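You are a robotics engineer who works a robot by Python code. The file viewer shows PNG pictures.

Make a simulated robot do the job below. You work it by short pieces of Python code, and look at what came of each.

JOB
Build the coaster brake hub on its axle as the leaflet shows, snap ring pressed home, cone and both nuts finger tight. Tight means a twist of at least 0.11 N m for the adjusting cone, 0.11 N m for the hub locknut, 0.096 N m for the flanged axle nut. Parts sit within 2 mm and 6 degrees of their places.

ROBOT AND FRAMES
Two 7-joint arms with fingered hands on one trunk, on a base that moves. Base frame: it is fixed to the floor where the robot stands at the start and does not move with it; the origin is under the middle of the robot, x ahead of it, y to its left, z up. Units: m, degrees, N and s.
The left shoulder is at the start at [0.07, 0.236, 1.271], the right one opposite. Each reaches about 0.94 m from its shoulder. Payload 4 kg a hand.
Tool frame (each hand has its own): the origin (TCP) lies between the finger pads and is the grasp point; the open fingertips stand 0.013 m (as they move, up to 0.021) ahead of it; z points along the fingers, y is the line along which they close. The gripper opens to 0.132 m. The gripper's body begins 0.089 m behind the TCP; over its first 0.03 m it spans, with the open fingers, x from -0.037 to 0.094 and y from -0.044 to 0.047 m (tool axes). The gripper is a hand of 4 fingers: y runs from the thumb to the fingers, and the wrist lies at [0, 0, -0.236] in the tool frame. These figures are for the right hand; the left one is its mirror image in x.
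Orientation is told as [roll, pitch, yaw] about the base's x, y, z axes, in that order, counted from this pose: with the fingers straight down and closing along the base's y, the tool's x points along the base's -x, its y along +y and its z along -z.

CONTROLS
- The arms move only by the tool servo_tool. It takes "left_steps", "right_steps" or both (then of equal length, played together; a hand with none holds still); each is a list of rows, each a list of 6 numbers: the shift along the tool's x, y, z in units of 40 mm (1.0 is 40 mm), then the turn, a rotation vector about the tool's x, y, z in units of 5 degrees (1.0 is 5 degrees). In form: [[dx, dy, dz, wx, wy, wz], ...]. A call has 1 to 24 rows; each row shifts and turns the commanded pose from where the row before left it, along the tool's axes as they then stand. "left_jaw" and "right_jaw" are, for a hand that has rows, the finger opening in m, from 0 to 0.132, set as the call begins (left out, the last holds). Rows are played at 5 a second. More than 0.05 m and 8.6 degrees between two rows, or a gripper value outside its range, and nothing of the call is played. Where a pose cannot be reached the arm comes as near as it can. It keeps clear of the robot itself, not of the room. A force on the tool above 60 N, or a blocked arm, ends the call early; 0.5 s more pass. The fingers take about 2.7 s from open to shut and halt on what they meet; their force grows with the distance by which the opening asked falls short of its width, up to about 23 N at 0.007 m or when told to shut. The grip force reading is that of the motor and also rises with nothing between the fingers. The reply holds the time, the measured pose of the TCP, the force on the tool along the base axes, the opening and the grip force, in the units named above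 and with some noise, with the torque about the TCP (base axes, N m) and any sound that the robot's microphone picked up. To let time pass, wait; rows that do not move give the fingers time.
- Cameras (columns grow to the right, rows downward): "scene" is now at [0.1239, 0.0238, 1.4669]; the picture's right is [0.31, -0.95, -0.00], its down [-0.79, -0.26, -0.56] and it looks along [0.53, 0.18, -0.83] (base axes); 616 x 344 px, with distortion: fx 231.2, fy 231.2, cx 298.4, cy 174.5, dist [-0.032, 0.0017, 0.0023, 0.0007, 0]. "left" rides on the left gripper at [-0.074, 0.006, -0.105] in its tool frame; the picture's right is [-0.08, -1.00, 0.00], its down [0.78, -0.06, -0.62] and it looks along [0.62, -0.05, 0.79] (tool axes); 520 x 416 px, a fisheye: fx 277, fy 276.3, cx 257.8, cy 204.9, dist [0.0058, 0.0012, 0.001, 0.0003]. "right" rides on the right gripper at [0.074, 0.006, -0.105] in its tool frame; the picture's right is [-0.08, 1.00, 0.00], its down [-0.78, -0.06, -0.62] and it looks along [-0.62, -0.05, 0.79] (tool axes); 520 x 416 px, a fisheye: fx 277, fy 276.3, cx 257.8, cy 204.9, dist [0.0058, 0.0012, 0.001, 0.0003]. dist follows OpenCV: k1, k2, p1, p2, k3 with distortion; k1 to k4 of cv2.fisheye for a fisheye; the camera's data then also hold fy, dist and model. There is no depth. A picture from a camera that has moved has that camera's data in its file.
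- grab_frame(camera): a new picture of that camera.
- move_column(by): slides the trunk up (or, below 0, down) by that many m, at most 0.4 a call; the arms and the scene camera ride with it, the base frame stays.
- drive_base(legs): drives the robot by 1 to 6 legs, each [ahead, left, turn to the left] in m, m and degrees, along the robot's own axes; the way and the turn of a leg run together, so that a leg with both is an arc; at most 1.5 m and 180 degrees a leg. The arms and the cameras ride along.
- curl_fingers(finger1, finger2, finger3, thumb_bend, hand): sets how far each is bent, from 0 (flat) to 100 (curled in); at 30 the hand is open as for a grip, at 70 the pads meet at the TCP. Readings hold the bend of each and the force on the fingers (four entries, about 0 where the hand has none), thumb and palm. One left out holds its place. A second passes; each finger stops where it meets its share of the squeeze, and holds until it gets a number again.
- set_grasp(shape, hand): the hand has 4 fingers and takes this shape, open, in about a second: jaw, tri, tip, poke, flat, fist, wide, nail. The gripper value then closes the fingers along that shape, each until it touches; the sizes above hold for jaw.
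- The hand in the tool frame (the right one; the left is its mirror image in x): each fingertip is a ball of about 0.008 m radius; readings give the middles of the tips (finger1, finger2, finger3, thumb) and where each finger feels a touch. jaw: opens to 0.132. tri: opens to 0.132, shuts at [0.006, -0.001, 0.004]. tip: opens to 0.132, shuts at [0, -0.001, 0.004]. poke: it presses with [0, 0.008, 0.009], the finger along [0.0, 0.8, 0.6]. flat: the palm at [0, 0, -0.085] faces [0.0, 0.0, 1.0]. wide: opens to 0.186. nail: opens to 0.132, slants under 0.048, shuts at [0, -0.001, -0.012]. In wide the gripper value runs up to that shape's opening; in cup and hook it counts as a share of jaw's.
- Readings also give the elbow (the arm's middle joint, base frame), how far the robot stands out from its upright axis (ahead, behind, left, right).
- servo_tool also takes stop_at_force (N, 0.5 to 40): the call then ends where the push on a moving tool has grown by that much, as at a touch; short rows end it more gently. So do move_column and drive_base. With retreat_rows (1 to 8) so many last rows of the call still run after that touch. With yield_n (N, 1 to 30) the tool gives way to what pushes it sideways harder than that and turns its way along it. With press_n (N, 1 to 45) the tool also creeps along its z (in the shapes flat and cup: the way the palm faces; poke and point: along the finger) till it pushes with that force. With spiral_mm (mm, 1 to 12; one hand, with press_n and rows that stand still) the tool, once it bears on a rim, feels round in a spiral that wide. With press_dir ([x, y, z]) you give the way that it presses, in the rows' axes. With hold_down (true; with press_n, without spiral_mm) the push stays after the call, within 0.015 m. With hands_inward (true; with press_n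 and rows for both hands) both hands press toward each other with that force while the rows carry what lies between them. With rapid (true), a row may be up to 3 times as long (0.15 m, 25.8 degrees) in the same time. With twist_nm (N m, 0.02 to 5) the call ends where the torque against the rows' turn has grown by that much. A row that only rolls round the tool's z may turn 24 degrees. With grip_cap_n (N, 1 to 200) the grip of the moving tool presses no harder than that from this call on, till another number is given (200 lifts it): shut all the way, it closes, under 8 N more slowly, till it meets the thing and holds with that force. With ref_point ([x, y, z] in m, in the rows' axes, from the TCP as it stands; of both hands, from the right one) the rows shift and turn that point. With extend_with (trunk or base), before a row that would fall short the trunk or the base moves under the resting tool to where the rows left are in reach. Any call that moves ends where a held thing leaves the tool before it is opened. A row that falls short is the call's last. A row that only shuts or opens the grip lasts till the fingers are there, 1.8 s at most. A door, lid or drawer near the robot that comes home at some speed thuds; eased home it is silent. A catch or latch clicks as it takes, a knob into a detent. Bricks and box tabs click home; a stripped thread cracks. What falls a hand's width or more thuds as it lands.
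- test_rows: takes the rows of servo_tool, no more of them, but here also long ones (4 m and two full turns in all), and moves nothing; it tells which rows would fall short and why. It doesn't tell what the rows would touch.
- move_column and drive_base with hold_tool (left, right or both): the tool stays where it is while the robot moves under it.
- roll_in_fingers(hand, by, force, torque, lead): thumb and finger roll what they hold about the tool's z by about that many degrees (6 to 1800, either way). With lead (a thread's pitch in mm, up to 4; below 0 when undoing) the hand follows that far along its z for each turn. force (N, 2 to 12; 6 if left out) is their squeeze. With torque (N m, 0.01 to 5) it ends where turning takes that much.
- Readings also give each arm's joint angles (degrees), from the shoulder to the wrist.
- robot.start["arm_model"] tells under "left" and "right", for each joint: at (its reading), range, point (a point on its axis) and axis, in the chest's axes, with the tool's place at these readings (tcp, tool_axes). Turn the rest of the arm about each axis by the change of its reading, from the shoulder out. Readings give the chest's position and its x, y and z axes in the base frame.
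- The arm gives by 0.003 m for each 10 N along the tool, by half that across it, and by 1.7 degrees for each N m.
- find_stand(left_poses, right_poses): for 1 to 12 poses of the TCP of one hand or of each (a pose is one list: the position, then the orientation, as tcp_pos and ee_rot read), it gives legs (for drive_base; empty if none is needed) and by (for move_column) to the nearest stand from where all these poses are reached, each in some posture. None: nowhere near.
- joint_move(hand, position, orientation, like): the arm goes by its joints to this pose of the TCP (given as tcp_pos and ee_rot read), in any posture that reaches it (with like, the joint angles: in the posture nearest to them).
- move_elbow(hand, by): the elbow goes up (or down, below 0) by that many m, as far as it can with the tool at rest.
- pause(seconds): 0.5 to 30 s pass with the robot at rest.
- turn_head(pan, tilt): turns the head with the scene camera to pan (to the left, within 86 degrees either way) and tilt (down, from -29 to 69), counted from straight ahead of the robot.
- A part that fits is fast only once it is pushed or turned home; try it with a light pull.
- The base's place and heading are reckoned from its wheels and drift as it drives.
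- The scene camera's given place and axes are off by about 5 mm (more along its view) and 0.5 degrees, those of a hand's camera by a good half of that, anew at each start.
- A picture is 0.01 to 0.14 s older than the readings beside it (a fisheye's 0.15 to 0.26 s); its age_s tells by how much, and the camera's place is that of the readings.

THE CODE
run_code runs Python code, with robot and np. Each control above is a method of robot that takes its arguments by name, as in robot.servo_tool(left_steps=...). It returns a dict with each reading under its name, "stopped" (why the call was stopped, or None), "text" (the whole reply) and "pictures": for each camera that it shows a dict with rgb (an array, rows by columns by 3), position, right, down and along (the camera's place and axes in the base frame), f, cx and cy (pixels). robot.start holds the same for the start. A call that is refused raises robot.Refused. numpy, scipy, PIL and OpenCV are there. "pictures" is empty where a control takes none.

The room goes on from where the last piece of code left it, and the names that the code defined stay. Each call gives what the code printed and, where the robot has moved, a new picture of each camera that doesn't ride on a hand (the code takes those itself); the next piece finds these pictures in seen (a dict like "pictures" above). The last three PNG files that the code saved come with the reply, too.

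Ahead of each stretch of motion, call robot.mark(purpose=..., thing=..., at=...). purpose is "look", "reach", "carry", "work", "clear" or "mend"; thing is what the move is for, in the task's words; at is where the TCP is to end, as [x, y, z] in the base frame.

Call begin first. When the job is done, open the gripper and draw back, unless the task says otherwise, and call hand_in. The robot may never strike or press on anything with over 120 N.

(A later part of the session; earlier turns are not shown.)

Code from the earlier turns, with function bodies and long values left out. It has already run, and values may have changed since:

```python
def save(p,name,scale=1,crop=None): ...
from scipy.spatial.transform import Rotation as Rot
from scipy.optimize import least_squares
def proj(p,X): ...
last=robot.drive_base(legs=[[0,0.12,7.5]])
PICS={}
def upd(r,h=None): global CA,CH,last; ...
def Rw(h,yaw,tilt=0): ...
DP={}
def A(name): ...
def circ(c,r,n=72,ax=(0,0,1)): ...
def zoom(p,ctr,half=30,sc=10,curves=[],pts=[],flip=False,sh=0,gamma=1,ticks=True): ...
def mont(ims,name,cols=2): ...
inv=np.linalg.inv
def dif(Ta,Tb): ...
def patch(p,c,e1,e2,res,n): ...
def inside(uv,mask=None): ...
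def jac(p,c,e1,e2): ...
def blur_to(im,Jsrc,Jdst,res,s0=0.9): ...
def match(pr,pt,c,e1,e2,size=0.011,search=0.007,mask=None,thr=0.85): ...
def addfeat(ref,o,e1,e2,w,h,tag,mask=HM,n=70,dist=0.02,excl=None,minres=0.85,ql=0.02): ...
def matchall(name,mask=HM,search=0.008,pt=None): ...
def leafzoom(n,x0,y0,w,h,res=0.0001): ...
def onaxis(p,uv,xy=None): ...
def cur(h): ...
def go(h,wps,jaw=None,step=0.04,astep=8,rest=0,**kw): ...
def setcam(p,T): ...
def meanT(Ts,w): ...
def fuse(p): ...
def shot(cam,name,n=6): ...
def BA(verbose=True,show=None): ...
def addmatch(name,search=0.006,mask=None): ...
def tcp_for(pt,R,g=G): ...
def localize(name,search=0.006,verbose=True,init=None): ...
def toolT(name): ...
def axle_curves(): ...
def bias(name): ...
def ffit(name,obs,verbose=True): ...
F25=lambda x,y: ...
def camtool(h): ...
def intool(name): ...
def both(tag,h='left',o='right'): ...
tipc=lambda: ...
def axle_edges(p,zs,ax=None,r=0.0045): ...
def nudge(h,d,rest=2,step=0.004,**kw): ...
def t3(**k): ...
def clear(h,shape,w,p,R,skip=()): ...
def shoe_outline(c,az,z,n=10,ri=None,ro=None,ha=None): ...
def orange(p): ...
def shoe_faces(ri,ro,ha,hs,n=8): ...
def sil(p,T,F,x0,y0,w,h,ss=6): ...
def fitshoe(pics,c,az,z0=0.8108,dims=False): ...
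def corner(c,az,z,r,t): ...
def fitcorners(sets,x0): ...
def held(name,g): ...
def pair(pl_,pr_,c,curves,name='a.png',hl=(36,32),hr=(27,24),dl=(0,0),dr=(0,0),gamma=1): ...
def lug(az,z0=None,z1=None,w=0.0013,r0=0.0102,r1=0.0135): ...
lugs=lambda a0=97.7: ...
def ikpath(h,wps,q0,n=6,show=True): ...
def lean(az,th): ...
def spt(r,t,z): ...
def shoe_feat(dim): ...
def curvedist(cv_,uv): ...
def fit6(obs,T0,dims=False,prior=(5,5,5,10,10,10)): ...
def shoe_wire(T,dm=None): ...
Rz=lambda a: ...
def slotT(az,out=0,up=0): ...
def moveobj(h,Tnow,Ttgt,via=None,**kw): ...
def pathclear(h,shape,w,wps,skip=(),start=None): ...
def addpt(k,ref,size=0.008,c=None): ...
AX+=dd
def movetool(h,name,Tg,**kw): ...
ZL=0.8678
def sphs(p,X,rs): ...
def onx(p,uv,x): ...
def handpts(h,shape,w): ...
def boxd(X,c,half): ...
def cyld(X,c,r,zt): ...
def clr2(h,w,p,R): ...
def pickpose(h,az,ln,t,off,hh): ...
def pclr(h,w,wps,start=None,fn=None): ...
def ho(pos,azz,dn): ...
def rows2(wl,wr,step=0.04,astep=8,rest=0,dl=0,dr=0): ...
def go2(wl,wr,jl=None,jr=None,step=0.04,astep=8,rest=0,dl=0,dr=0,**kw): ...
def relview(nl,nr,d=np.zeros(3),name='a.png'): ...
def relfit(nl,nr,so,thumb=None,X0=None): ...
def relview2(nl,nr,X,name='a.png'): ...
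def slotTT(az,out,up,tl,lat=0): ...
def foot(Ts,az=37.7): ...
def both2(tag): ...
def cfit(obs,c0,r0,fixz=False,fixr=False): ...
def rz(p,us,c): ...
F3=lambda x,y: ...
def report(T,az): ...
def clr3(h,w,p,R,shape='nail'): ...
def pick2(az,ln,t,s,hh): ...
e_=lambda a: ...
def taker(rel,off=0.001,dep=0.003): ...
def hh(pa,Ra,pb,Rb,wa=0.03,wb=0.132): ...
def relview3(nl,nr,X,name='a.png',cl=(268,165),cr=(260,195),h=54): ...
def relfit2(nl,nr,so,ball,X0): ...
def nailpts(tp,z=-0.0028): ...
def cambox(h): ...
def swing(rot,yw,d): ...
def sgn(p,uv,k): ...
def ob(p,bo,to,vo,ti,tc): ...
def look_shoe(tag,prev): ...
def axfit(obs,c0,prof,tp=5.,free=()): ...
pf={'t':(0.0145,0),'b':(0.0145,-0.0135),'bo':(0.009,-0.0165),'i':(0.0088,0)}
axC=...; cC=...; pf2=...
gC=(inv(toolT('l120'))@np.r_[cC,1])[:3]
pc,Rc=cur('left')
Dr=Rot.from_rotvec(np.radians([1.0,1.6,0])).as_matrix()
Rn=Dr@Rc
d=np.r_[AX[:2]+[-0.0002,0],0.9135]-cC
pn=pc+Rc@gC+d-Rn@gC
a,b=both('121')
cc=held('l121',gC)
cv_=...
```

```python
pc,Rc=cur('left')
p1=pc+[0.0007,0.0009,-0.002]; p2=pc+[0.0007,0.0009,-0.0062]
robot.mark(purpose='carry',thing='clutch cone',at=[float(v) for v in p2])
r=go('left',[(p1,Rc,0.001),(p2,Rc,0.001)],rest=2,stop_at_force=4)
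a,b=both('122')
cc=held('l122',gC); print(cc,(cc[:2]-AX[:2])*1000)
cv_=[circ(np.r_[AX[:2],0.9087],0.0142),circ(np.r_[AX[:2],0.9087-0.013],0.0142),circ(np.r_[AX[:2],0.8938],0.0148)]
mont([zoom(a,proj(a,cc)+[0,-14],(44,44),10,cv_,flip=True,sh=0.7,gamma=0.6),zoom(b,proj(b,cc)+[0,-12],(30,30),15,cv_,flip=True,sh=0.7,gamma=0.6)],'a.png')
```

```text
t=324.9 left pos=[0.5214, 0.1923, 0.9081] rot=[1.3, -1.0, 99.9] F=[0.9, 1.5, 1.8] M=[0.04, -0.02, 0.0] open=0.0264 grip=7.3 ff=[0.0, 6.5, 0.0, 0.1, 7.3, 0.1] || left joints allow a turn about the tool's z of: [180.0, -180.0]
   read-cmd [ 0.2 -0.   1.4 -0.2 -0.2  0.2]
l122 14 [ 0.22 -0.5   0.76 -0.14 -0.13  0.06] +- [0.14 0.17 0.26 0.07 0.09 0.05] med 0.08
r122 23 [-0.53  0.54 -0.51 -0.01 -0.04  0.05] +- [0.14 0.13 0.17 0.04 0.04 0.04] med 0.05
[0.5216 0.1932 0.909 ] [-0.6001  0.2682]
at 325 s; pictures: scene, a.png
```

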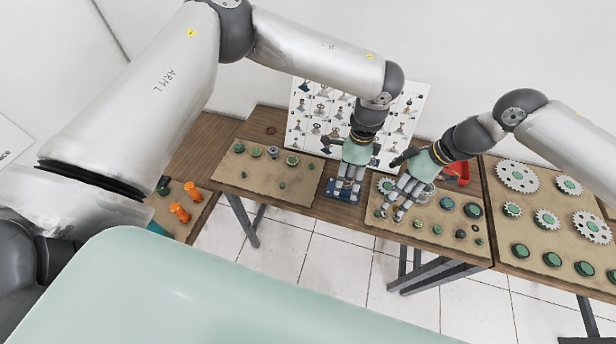

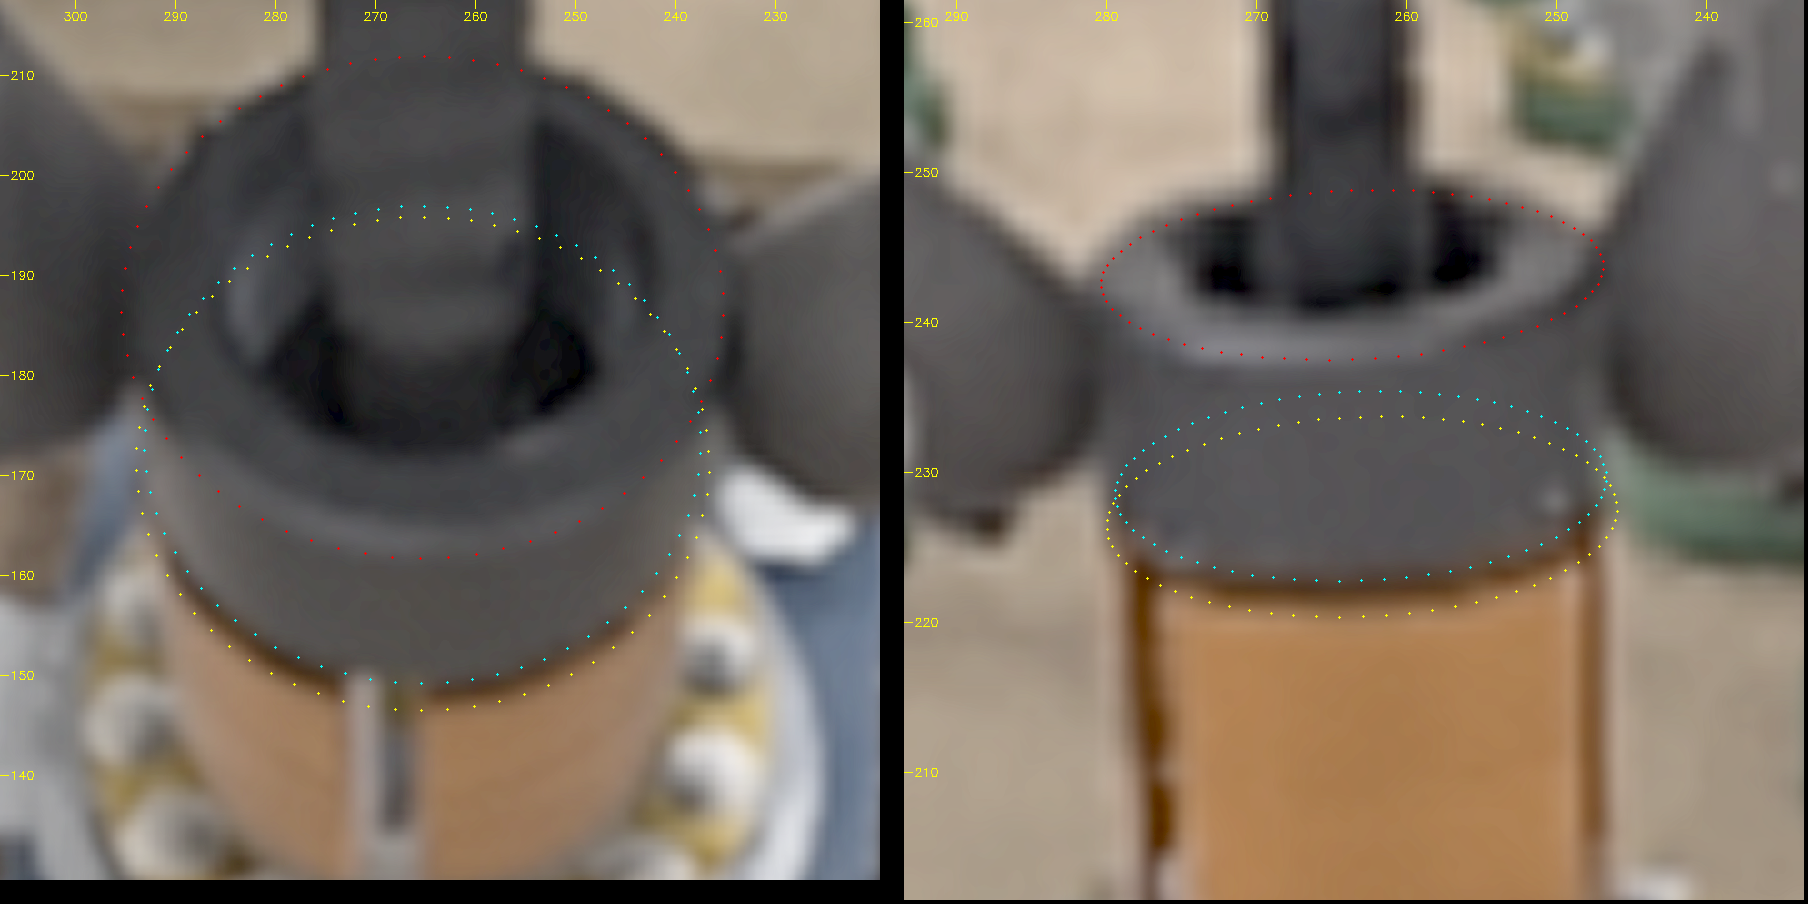

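```python
SH=np.array([0.5986,-0.0334])
pL,RL=cur('left'); pR,RR=cur('right')
RoL=Rw('left',102,24); poL=np.array([0.50,0.315,0.915])
wl=[(pL+e_(97.7)*0.012+[0,0,0.008],RL,0.008),(pL+e_(97.7)*0.045+[0,0,0.012],Rw('left',95,6),0.02),(poL,RoL,0.03)]
Rs=Rw('right',90,0); ps=np.r_[SH,0.935]
wr=[(np.array([0.565,0.02,0.94]),Rw('right',90,12),0.03),(ps,Rs,0.025)]
print(ikpath('left',[(pL,RL)]+[x[:2] for x in wl],last['left_joint angles'])[1])
print(ikpath('right',[(pR,RR)]+[x[:2] for x in wr]+[(np.r_[SH,0.872],Rs),(np.r_[SH,0.94],Rs),(np.r_[AX[:2],1.03],Rs),(np.r_[AX[:2],0.91],Rs)],last['right_joint angles'])[1])
names=[n for n in PICS if n in DP or PICS[n].get('cam')=='scene']
out=[]
for n in names:
    p=A(n) if n in DP else PICS[n]; v=np.r_[SH,0.86]-p['position']; 
    if v@p['along']/np.linalg.norm(v)>0.75: out.append((round(float(np.linalg.norm(v)),3),n))
print(sorted(out)[:12])
```

```text
   [0.52  0.204 0.915] [ 107.    4. -123.   86.  -61.   20.   -6.] 0.0 23 [0.37 0.4  1.35]
   [0.515 0.237 0.919] [ 106.   17. -120.   96.  -57.   14.   -6.] 0.0 23 [0.35 0.48 1.34]
   [0.5   0.315 0.915] [  96.   46. -111.  107.  -50.    7.  -16.] 0.0 23 [0.26 0.62 1.28]
0.004020311170292619
   [0.565 0.02  0.94 ] [ 108.   38. -120.   98.  -59.   17.  -29.] 0.0 25 [ 0.4  -0.26  1.34]
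   [ 0.599 -0.033  0.935] [ 110.   32. -126.   90.  -65.   17.  -33.] 0.0 19 [ 0.41 -0.22  1.35]
   [ 0.599 -0.033  0.872] [ 101.   31. -124.   86.  -63.   11.  -35.] 0.0 19 [ 0.42 -0.22  1.31]
   [ 0.599 -0.033  0.94 ] [ 111.   32. -127.   90.  -65.   17.  -33.] 0.0 19 [ 0.41 -0.22  1.36]
   [0.522 0.193 1.03 ] [ 122.    3. -123.   90.  -59.   32.   -4.] 0.0 19 [ 0.39 -0.06  1.44]
   [0.522 0.193 0.91 ] [ 106.    3. -122.   86.  -60.   18.   -7.] 0.0 19 [ 0.43 -0.05  1.34]
0.004153157032237428
[(0.175, 'r87'), (0.175, 'r89'), (0.175, 'r90'), (0.176, 'r86'), (0.317, 'l58'), (0.317, 'l59'), (0.321, 'l55'), (0.322, 'l54'), (0.322, 'l56'), (0.322, 'l57'), (0.323, 'l53'), (0.324, 'l52')]
at 325 s; pictures: none, as the robot has not moved
```

```python
p=A('r87'); c_=np.r_[SH,0.85]
cv_=[circ(np.r_[SH,0.8802],0.0248),circ(np.r_[SH,0.873],0.0323),circ(np.r_[SH,0.830],0.0323),circ(np.r_[SH,0.822],0.0248)]
mont([zoom(p,proj(p,c_),(75,75),6,[],flip=True,sh=0.7),zoom(p,proj(p,c_),(75,75),6,cv_,flip=True,sh=0.7)],'a.png')
import os; print(sorted(os.listdir('.'))[:80]); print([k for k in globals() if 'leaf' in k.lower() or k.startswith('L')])
```

```text
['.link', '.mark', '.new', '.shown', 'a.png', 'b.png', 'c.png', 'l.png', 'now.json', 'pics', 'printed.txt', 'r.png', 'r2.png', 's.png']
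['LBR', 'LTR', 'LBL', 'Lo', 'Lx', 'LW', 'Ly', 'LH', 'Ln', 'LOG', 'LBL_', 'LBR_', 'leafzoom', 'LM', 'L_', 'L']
at 325 s; pictures: a.png
```

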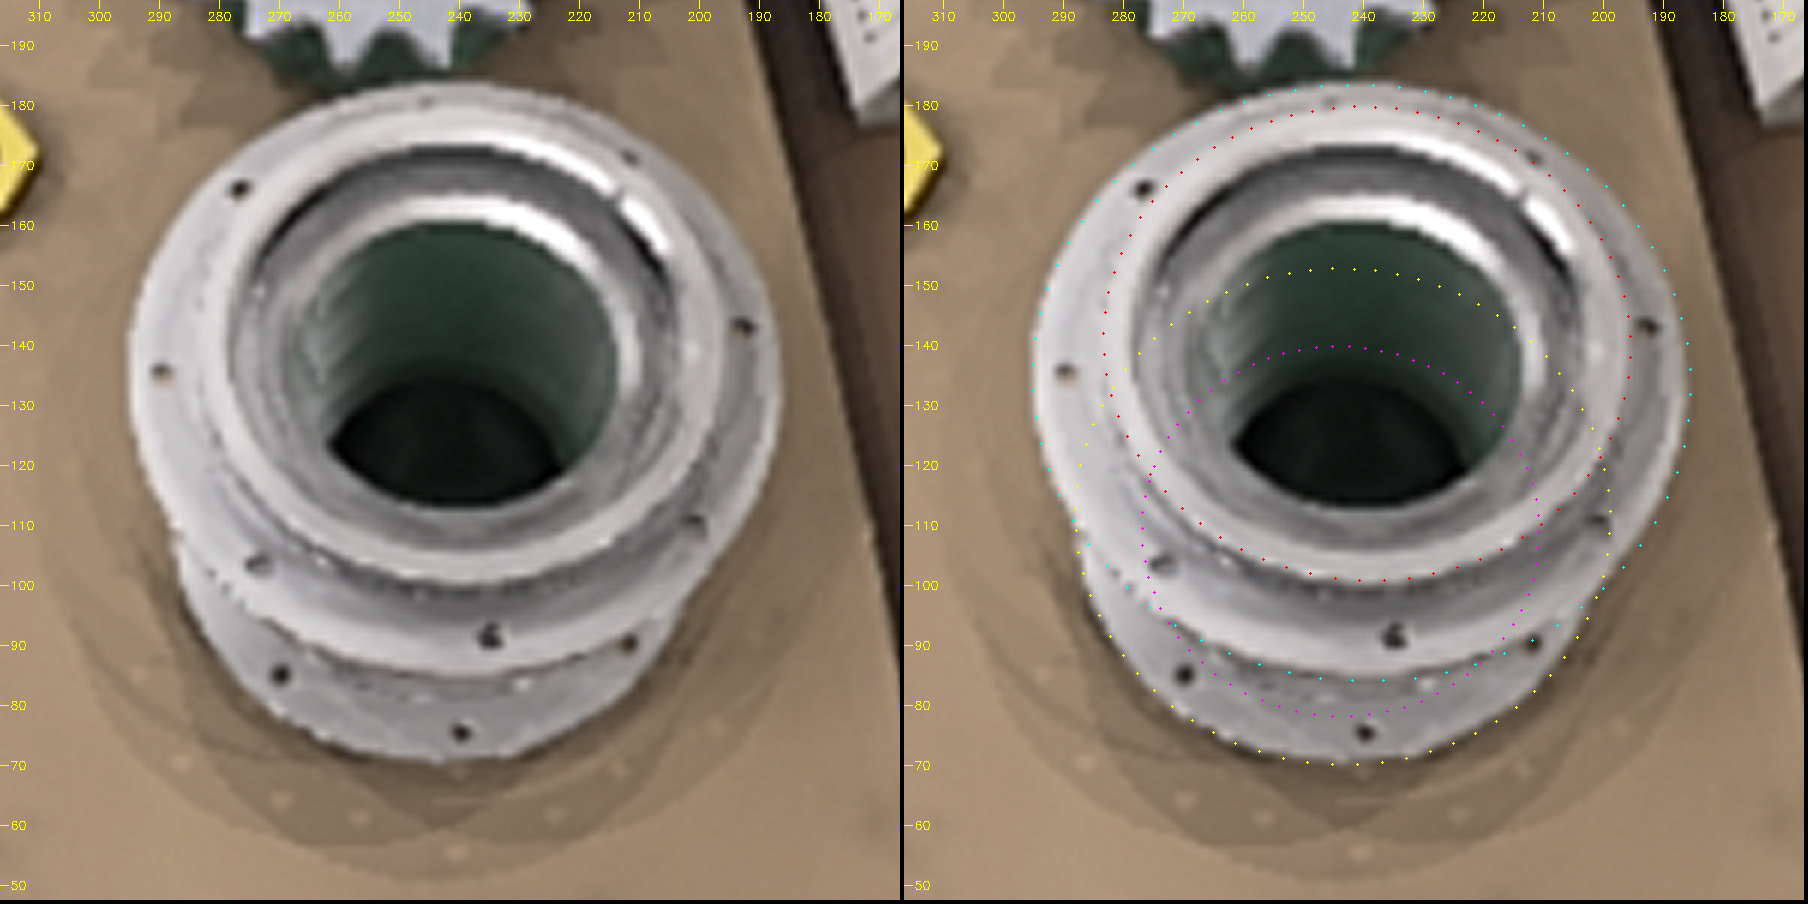

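```python
robot.mark(purpose='clear',thing='clutch cone',at=[float(v) for v in poL])
r=go('left',[],jaw=0.05,rest=3)
robot.mark(purpose='reach',thing='hub shell',at=[float(SH[0]),float(SH[1]),0.876])
r=upd(robot.set_grasp(shape='jaw',hand='right'),'right')
ps=np.r_[SH,0.915]; wr=[(np.array([0.565,0.02,0.935]),Rw('right',90,12),0.02),(np.r_[SH,0.925],Rs,0.02),(ps,Rs,0.01)]
r=go2(wl,wr,jl=0.075,jr=0.095,rest=2,astep=6)
shot('left','l123'); shot('right','r123'); a=localize('l123'); b=localize('r123')
print(r['right_fingertips'])
cs=np.r_[AX[:2],0.89]
cv_=[circ(np.r_[AX[:2],0.9087],0.0142),circ(np.r_[AX[:2],0.9087-0.013],0.0142),circ(np.r_[AX[:2],0.8938],0.0148),circ(np.r_[AX[:2],ZL],0.0148)]
cv2_=[circ(np.r_[SH,0.8802],0.0248),circ(np.r_[SH,0.873],0.0323),circ(np.r_[SH,0.830],0.0323)]
mont([zoom(a,proj(a,cs),(36,36),12,cv_,flip=True,sh=0.7,gamma=0.7),zoom(b,proj(b,np.r_[SH,0.86]),(80,72),6,cv2_,flip=True,sh=0.7)],'a.png')
save(b['rgb'][::-1,::-1],'b.png',2)
```

```text
t=326.7 left pos=[0.5213, 0.1904, 0.9086] rot=[1.3, -1.0, 99.9] F=[0.3, 0.1, 0.0] M=[-0.02, 0.03, 0.04] open=0.0497 grip=0.1 ff=[0.0, 0.0, 0.1, 0.0, 0.2, 0.1] || left joints allow a turn about the tool's z of: [180.0, -180.0]
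   read-cmd [ 0.1 -1.9  1.9 -0.2 -0.2  0.2]
t=327.6 right pos=[0.5341, 0.0747, 0.9263] rot=[-0.1, -23.7, 97.7] F=[0.0, -0.8, 0.3] M=[0.03, 0.01, 0.0] open=0.1314 grip=0.1 ff=[0.0, 0.1, 0.0, 0.0, 0.1, 0.0] 
t=330.8 left pos=[0.5012, 0.3132, 0.9162] rot=[-0.2, 23.9, 109.5] F=[0.5, 0.0, -0.2] M=[-0.03, 0.01, -0.01] open=0.075 grip=0.0 ff=[0.0, 0.0, 0.0, 0.0, 0.1, 0.1] || left joints allow a turn about the tool's z of: [170.0, -190.0] | right joints allow a turn about the tool's z of: [210.0, -140.0]
t=330.8 right pos=[0.5985, -0.0331, 0.9159] rot=[-0.1, 0.4, 97.7] F=[0.6, 0.0, 0.7] M=[0.02, 0.01, 0.01] open=0.0947 grip=0.0 ff=[0.0, 0.1, 0.0, 0.0, 0.0, 0.0] || left joints allow a turn about the tool's z of: [170.0, -190.0] | right joints allow a turn about the tool's z of: [210.0, -140.0]
   read-cmd left [ 1.2 -1.8  1.2  0.2 -0.1 -0.1]
   read-cmd right [-0.1  0.3  0.9 -0.4 -0.2  0. ]
l123 30 [ 0.24  0.63  0.59  0.04 -0.15 -0.16] +- [0.15 0.12 0.15 0.03 0.04 0.04] med 0.17
r123 18 [-0.97  1.2  -0.62 -0.32 -0.04 -0.03] +- [0.26 0.18 0.29 0.06 0.05 0.06] med 0.11
[[0.0227, 0.0548, 0.0045], [-0.0004, 0.0554, 0.0062], [-0.0229, 0.055, 0.004], [0.0005, -0.0569, 0.0045]]
at 331 s; pictures: scene, a.png, b.png
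```

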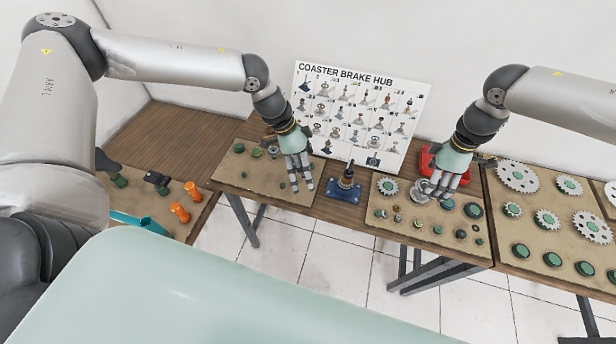

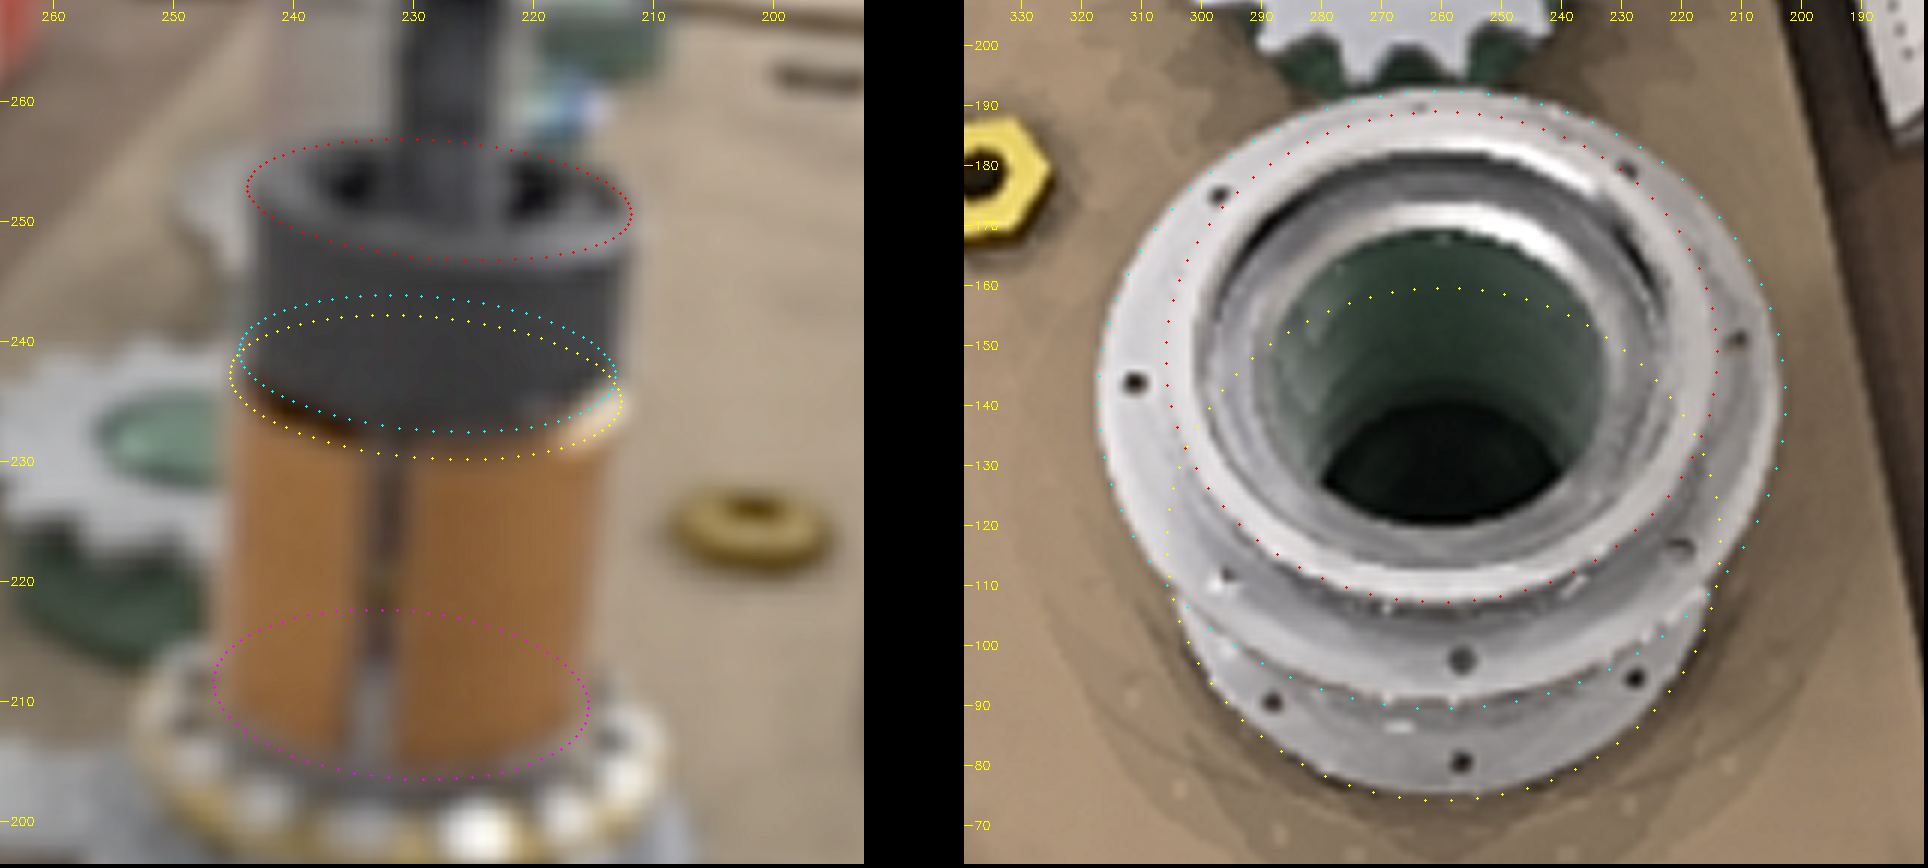

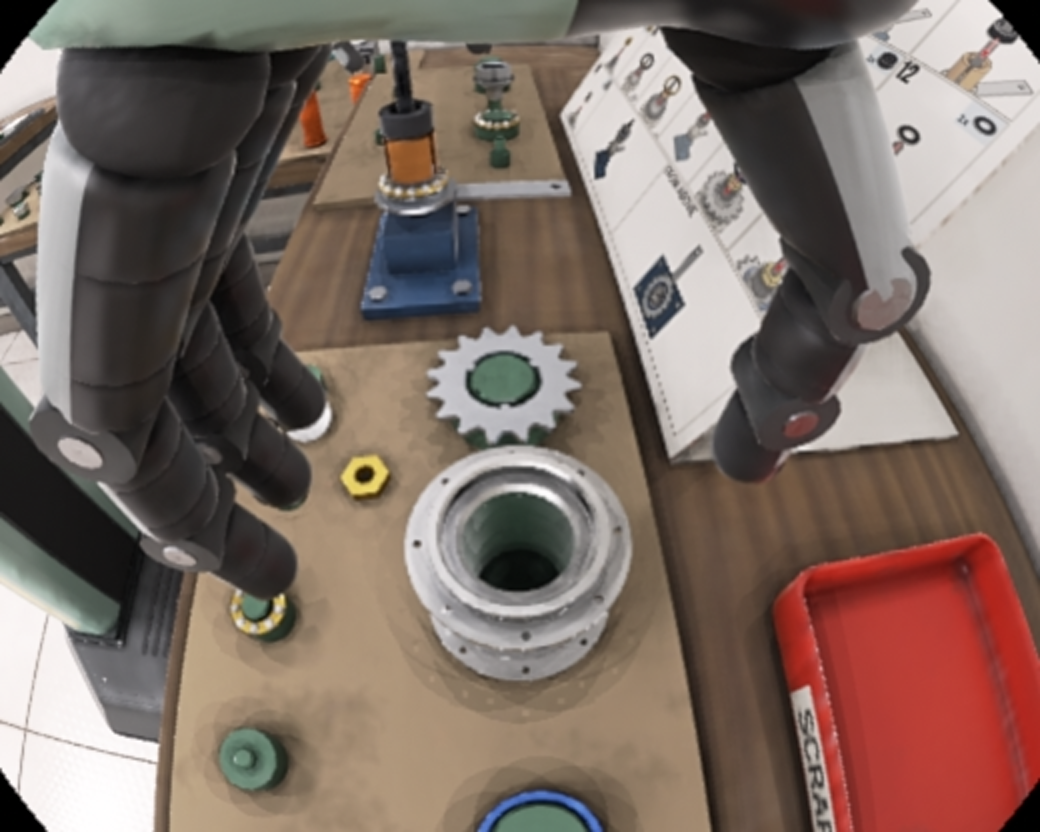

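```python
cv2_=[circ(np.r_[SH,0.8802],0.0248),circ(np.r_[SH,0.873],0.0323),circ(np.r_[SH,0.830],0.0323)]
mont([zoom(a,proj(a,np.r_[SH,0.85]),(30,30),15,[],flip=True,sh=0.7,gamma=0.9),zoom(a,proj(a,np.r_[SH,0.85]),(30,30),15,cv2_,flip=True,sh=0.7,gamma=0.9)],'a.png')
```

```text
at 331 s; pictures: a.png
```

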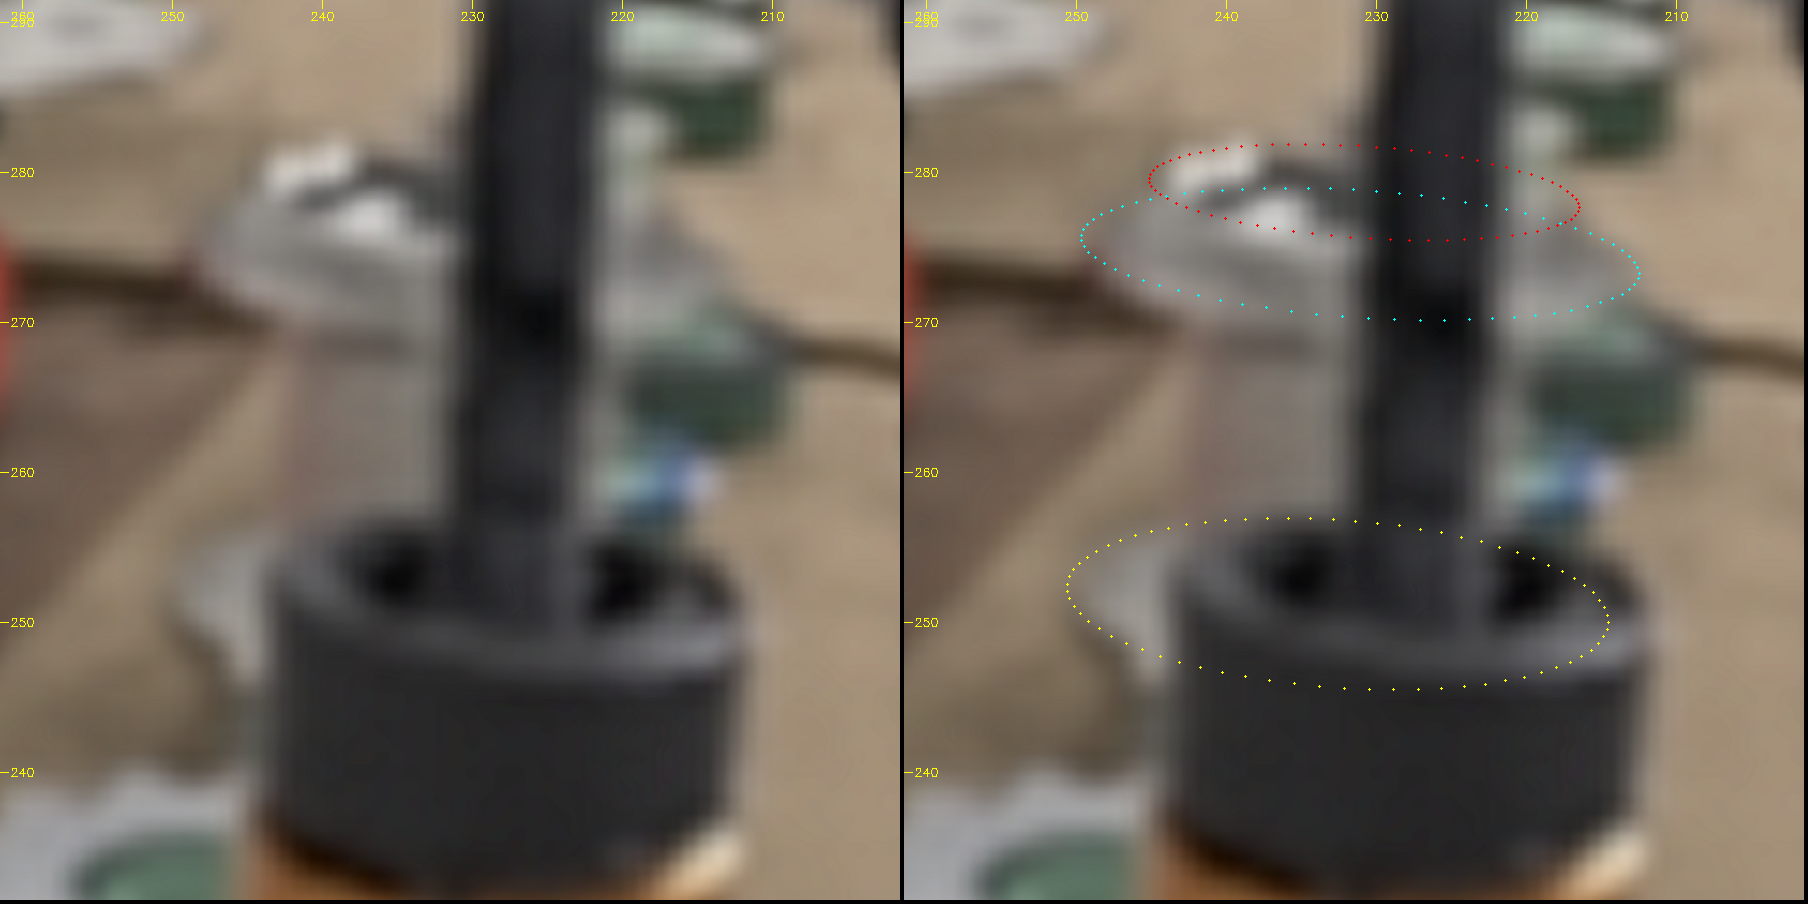

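```python
bs=bias('r123'); print(bs*1000, dif(toolT('r123'),PICS['r123']['cmd']))
pg=np.r_[SH,0.8755]-bs
robot.mark(purpose='reach',thing='hub shell',at=[float(v) for v in pg])
r=go('right',[(pg+[0,0,0.006],Rs,0.012),(pg,Rs,0.004)],jaw=0.08,rest=1)
r=go('right',[],jaw=0.0,rest=5,grip_cap_n=14)
print(r['right_fingertips'],r.get('right_touch'))
a,b=both2('124')
cv2_=[circ(np.r_[SH,0.8802],0.0248),circ(np.r_[SH,0.873],0.0323),circ(np.r_[SH,0.830],0.0323)]
mont([zoom(a,proj(a,np.r_[SH,0.86]),(36,36),12,[],flip=True,sh=0.7,gamma=0.9),zoom(b,proj(b,np.r_[SH,0.86]),(110,100),4,cv2_,flip=True,sh=0.7)],'a.png')
```

```text
[-0.9286  1.2426 -0.1405] [-0.9286  1.2426 -0.1405 -0.4805 -0.0924 -0.0374]
t=332.2 right pos=[0.6011, -0.0361, 0.877] rot=[0.0, 0.4, 97.7] F=[0.1, 0.7, 0.2] M=[-0.04, -0.03, -0.05] open=0.08 grip=0.0 ff=[0.0, 0.0, 0.0, 0.1, 0.0, 0.0] || right joints allow a turn about the tool's z of: [210.0, -140.0]
   read-cmd [ 1.6 -1.5  1.4 -0.4 -0.1  0. ]
t=334.5 right pos=[0.6015, -0.0364, 0.877] rot=[0.0, 0.4, 97.7] F=[0.6, -0.2, -0.5] M=[0.01, 0.03, -0.05] open=0.0529 grip=14.3 ff=[3.9, 3.8, 5.0, 0.0, 12.4, 0.0] || right joints allow a turn about the tool's z of: [210.0, -140.0]
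   read-cmd [ 2.  -1.8  1.4 -0.4 -0.1  0. ]
[[0.0226, 0.0262, 0.0049], [0.0008, 0.0368, 0.0044], [-0.0229, 0.0313, 0.0045], [0.0002, -0.0391, 0.0027]] [[0.0201, 0.0225, 0.0045], [-0.0009, 0.032, 0.0045], [-0.02, 0.0259, 0.0052], [-0.0011, -0.032, 0.003]]
l124 29 [ 0.63 -0.59 -0.25  0.05 -0.14 -0.15] +- [0.15 0.13 0.16 0.03 0.04 0.04] med 0.17
r124 13 [-0.82 -0.1  -0.22 -0.32 -0.02  0.  ] +- [0.33 0.24 0.32 0.08 0.07 0.08] med 0.21
at 335 s; pictures: scene, a.png
```

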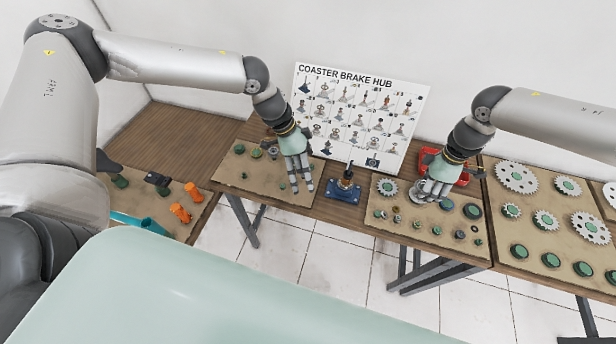

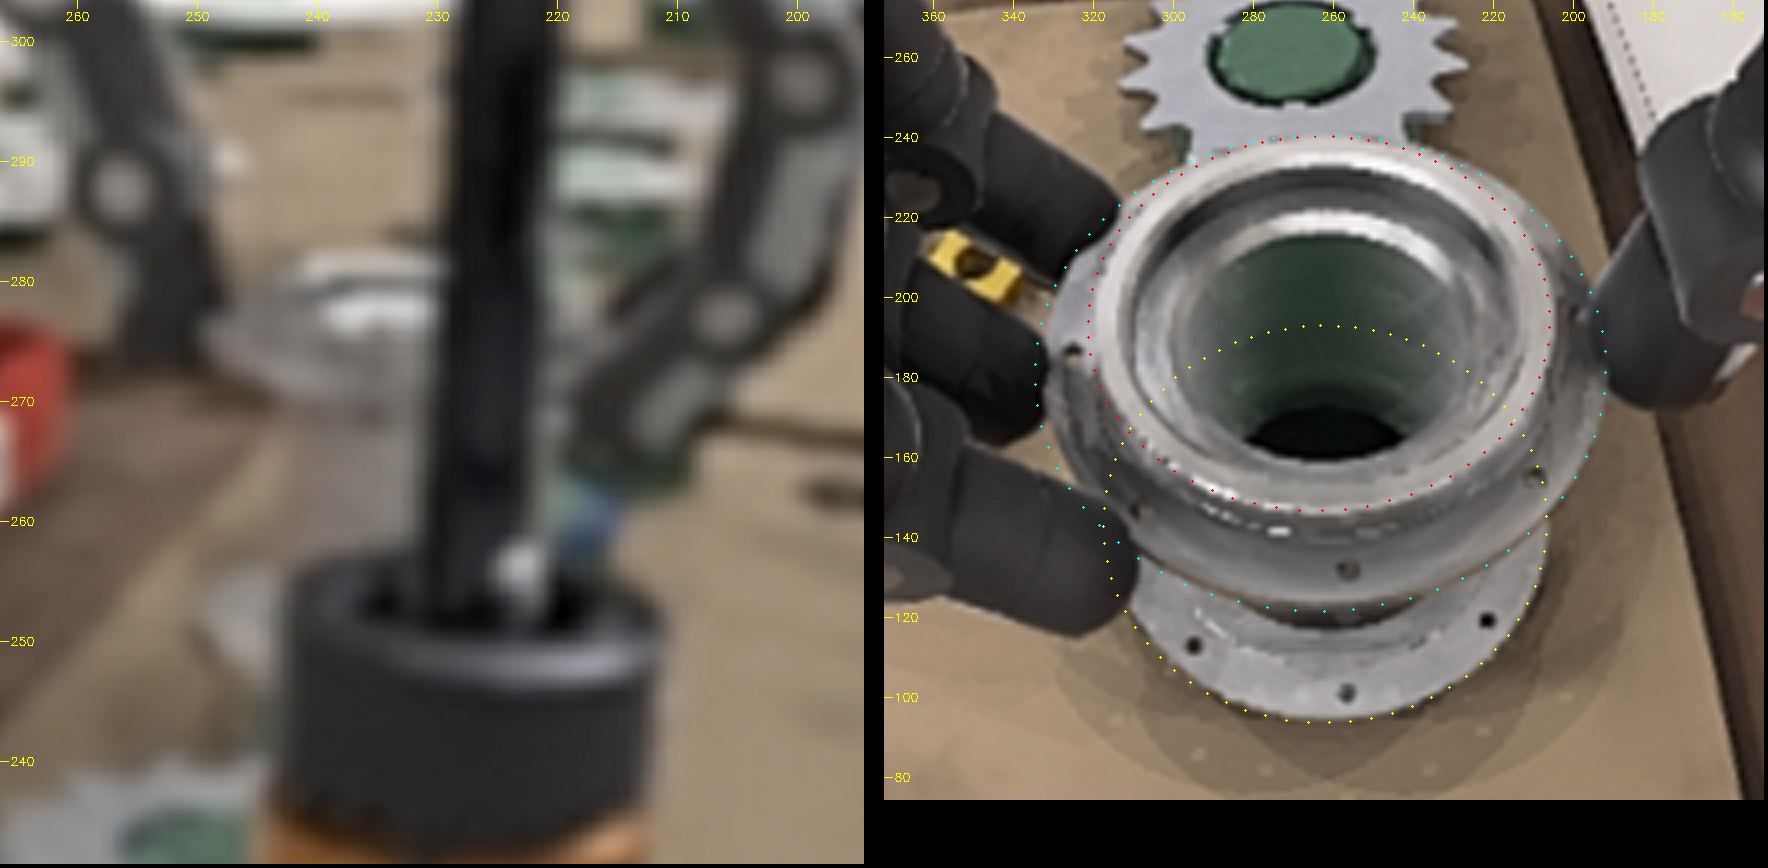

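```python
gS=(inv(toolT('r124'))@np.r_[SH+[0.0006,0],0.8802,1])[:3]; print(gS)
pc,Rc=cur('right')
pa=np.r_[AX[:2],1.039]-Rs@gS
robot.mark(purpose='carry',thing='hub shell',at=[float(pa[0]),float(pa[1]),0.915])
w=[(pc+[0,0,0.006],Rc,0.003),(pc+[0,0,0.05],Rc,0.015),(np.array([0.585,0.01,0.99]),Rs,0.03),(np.array([0.555,0.10,1.037]),Rs,0.035),(pa+[0.004,-0.012,0.001],Rs,0.03),(pa,Rs,0.007)]
r=go('right',w,rest=3)
print(r['right_fingertips'],r.get('right_touch'),r.get('right_mean force'))
a,b=both2('125')
cc=held('r125',gS); print(cc)
cv2_=[circ(np.r_[AX[:2],cc[2]],0.0248),circ(np.r_[AX[:2],cc[2]-0.0072],0.0318),circ(np.r_[AX[:2],cc[2]-0.0502],0.0318),circ(np.r_[AX[:2],cc[2]-0.058],0.0248)]
mont([zoom(a,proj(a,cc-[0,0,0.035]),(55,55),8,cv2_,flip=True,sh=0.7,gamma=0.9),zoom(b,proj(b,cc-[0,0,0.02]),(110,110),4,cv2_,flip=True,sh=0.7)],'a.png')
save(a['rgb'][::-1,::-1],'b.png',2)
```

```text
[-0.0021 -0.0001 -0.0043]
t=339.4 right pos=[0.5233, 0.1911, 1.0339] rot=[0.0, 0.0, 97.6] F=[0.5, 0.6, -2.0] M=[0.04, 0.01, 0.01] open=0.0525 grip=14.0 ff=[4.3, 4.3, 5.7, 0.0, 13.0, 0.0] || right joints allow a turn about the tool's z of: [180.0, -180.0]
   read-cmd [ 0.9  0.2 -0.8  0.   0.  -0.1]
[[0.0226, 0.0262, 0.0049], [0.0008, 0.0368, 0.0044], [-0.0229, 0.0313, 0.0045], [0.0002, -0.0391, 0.0027]] [[0.0203, 0.0217, 0.0052], [-0.0013, 0.0311, 0.0053], [-0.0204, 0.0262, 0.0044], [-0.0009, -0.0324, 0.0036]] [-0.17, -0.06, -3.06]
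l125 30 [ 0.56 -0.18 -0.37  0.01 -0.19 -0.15] +- [0.15 0.12 0.16 0.03 0.04 0.04] med 0.14
r125 33 [ 0.06 -0.02 -0.8  -0.14  0.01  0.  ] +- [0.2  0.26 0.2  0.05 0.06 0.05] med 0.05
[0.5227 0.1929 1.038 ]
at 339 s; pictures: scene, a.png, b.png
```

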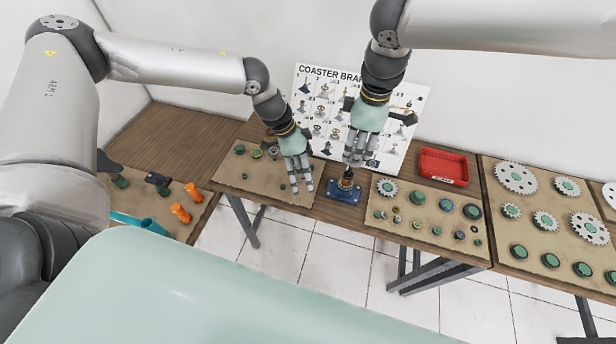

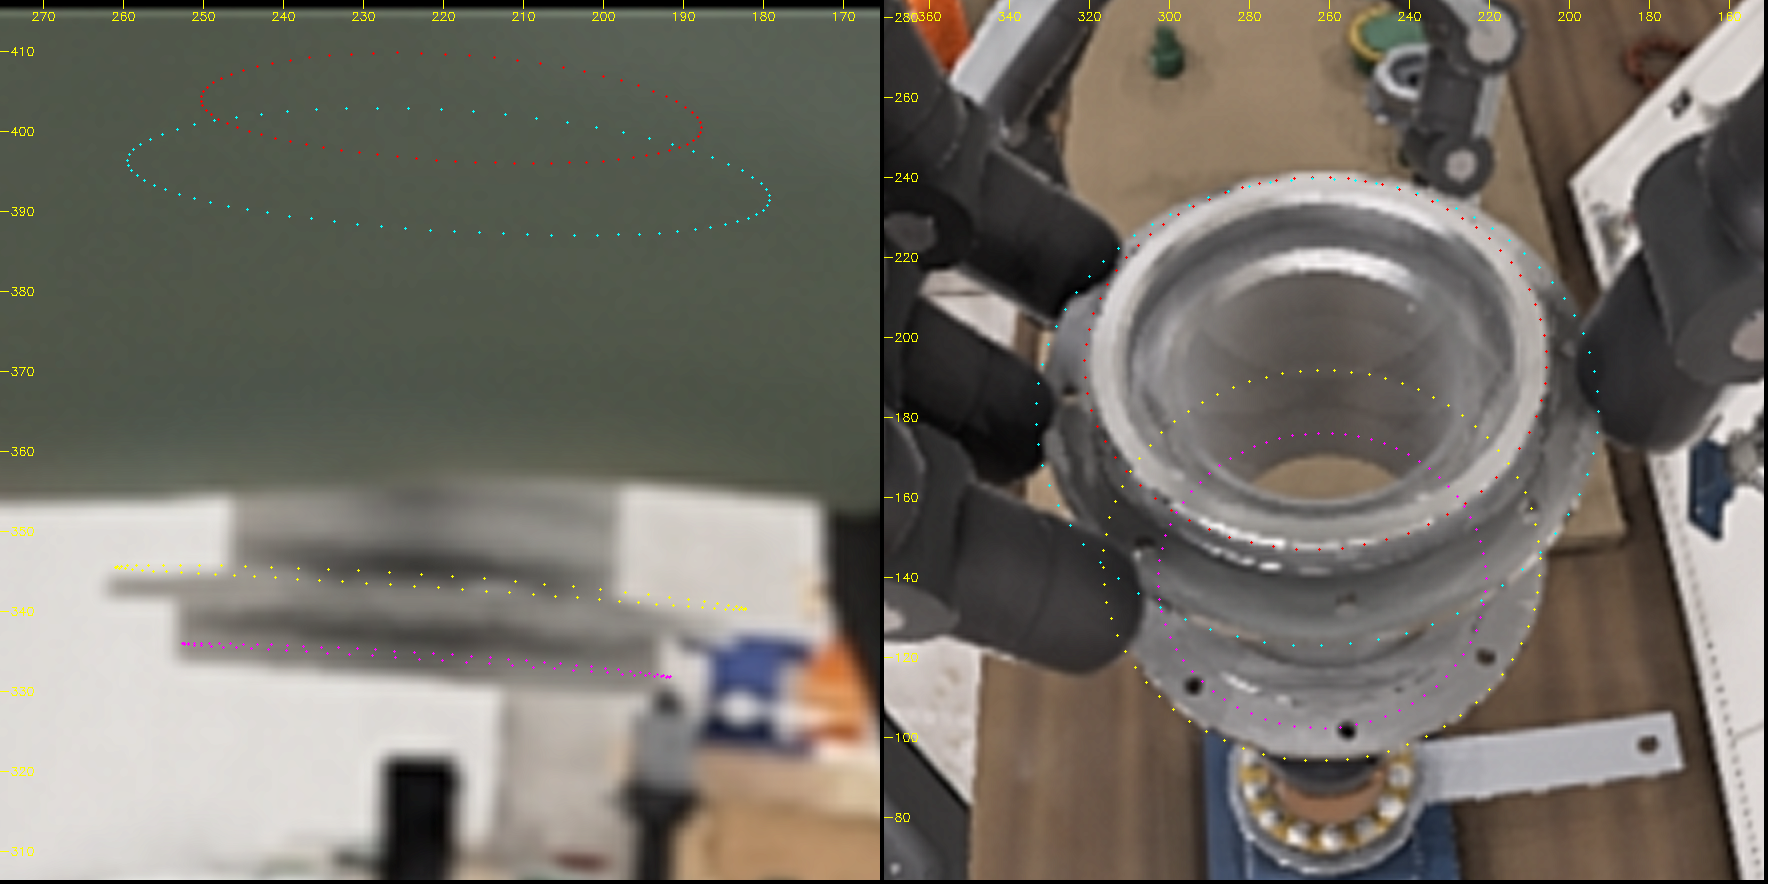

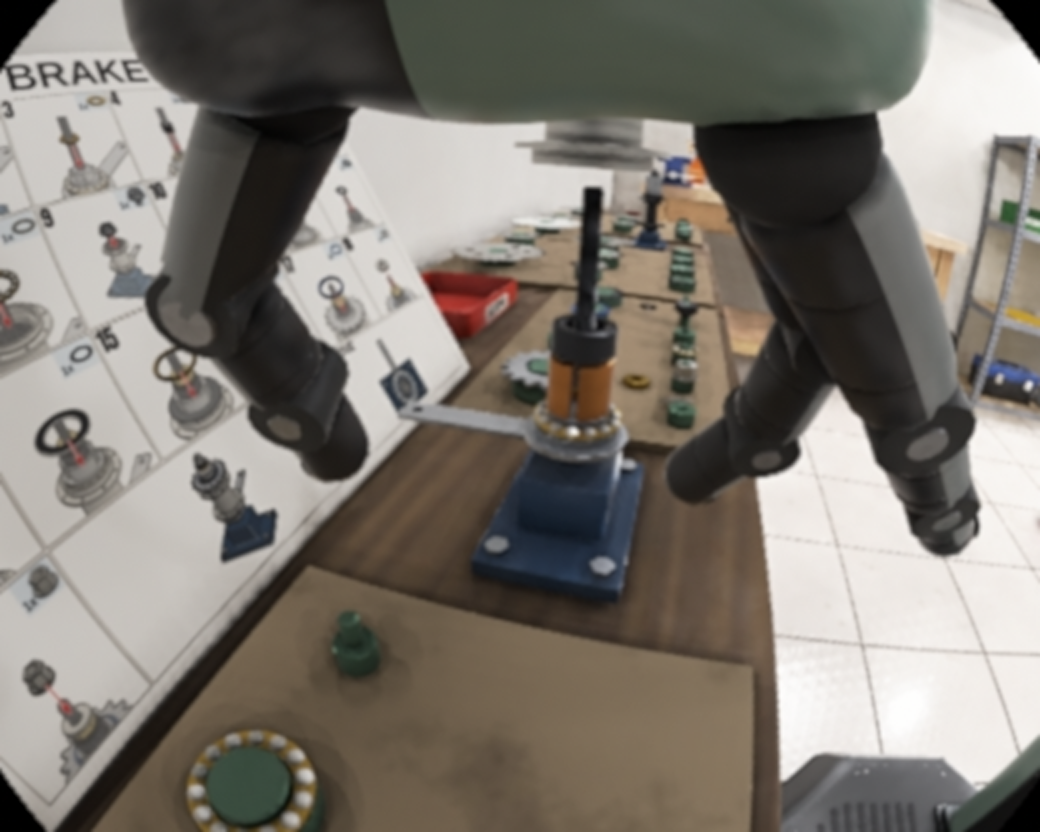

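```python
pc,Rc=cur('right')
p1=pc+[-0.0007,0,-0.067]
robot.mark(purpose='carry',thing='hub shell',at=[float(p1[0]),float(p1[1]),0.915])
r=go('right',[(p1+[0,0,0.008],Rc,0.012),(p1,Rc,0.004)],rest=2)
a,b=both2('126')
cc=held('r126',gS); print(cc)
cv2_=[circ(np.r_[AX[:2],cc[2]],0.0248),circ(np.r_[AX[:2],cc[2]-0.0072],0.0318),circ(np.r_[AX[:2],cc[2]-0.052],0.0318),circ(np.r_[AX[:2],cc[2]-0.0593],0.0248)]
mont([zoom(a,proj(a,cc-[0,0,0.035]),(55,55),16,[],flip=True,sh=0.7,gamma=0.9)],'a.png',1)
mont([zoom(b,proj(b,cc-[0,0,0.02]),(90,100),9,[],flip=True,sh=0.7)],'b.png',1)
```

```text
t=341.4 right pos=[0.5226, 0.1904, 0.9669] rot=[0.0, 0.2, 97.6] F=[-0.8, 0.2, -3.2] M=[-0.05, -0.01, 0.03] open=0.0525 grip=14.8 ff=[4.3, 4.2, 5.8, 0.0, 12.9, 0.1] || right joints allow a turn about the tool's z of: [180.0, -180.0]
   read-cmd [ 0.9 -0.5 -0.8 -0.2 -0.  -0.1]
l126 30 [ 0.68 -0.24 -0.38  0.01 -0.19 -0.15] +- [0.15 0.12 0.16 0.03 0.04 0.04] med 0.14
r126 23 [ 0.56  0.21 -0.91 -0.25  0.02 -0.09] +- [0.16 0.18 0.22 0.05 0.07 0.04] med 0.08
[0.5225 0.1929 0.9707]
at 341 s; pictures: scene, a.png, b.png
```

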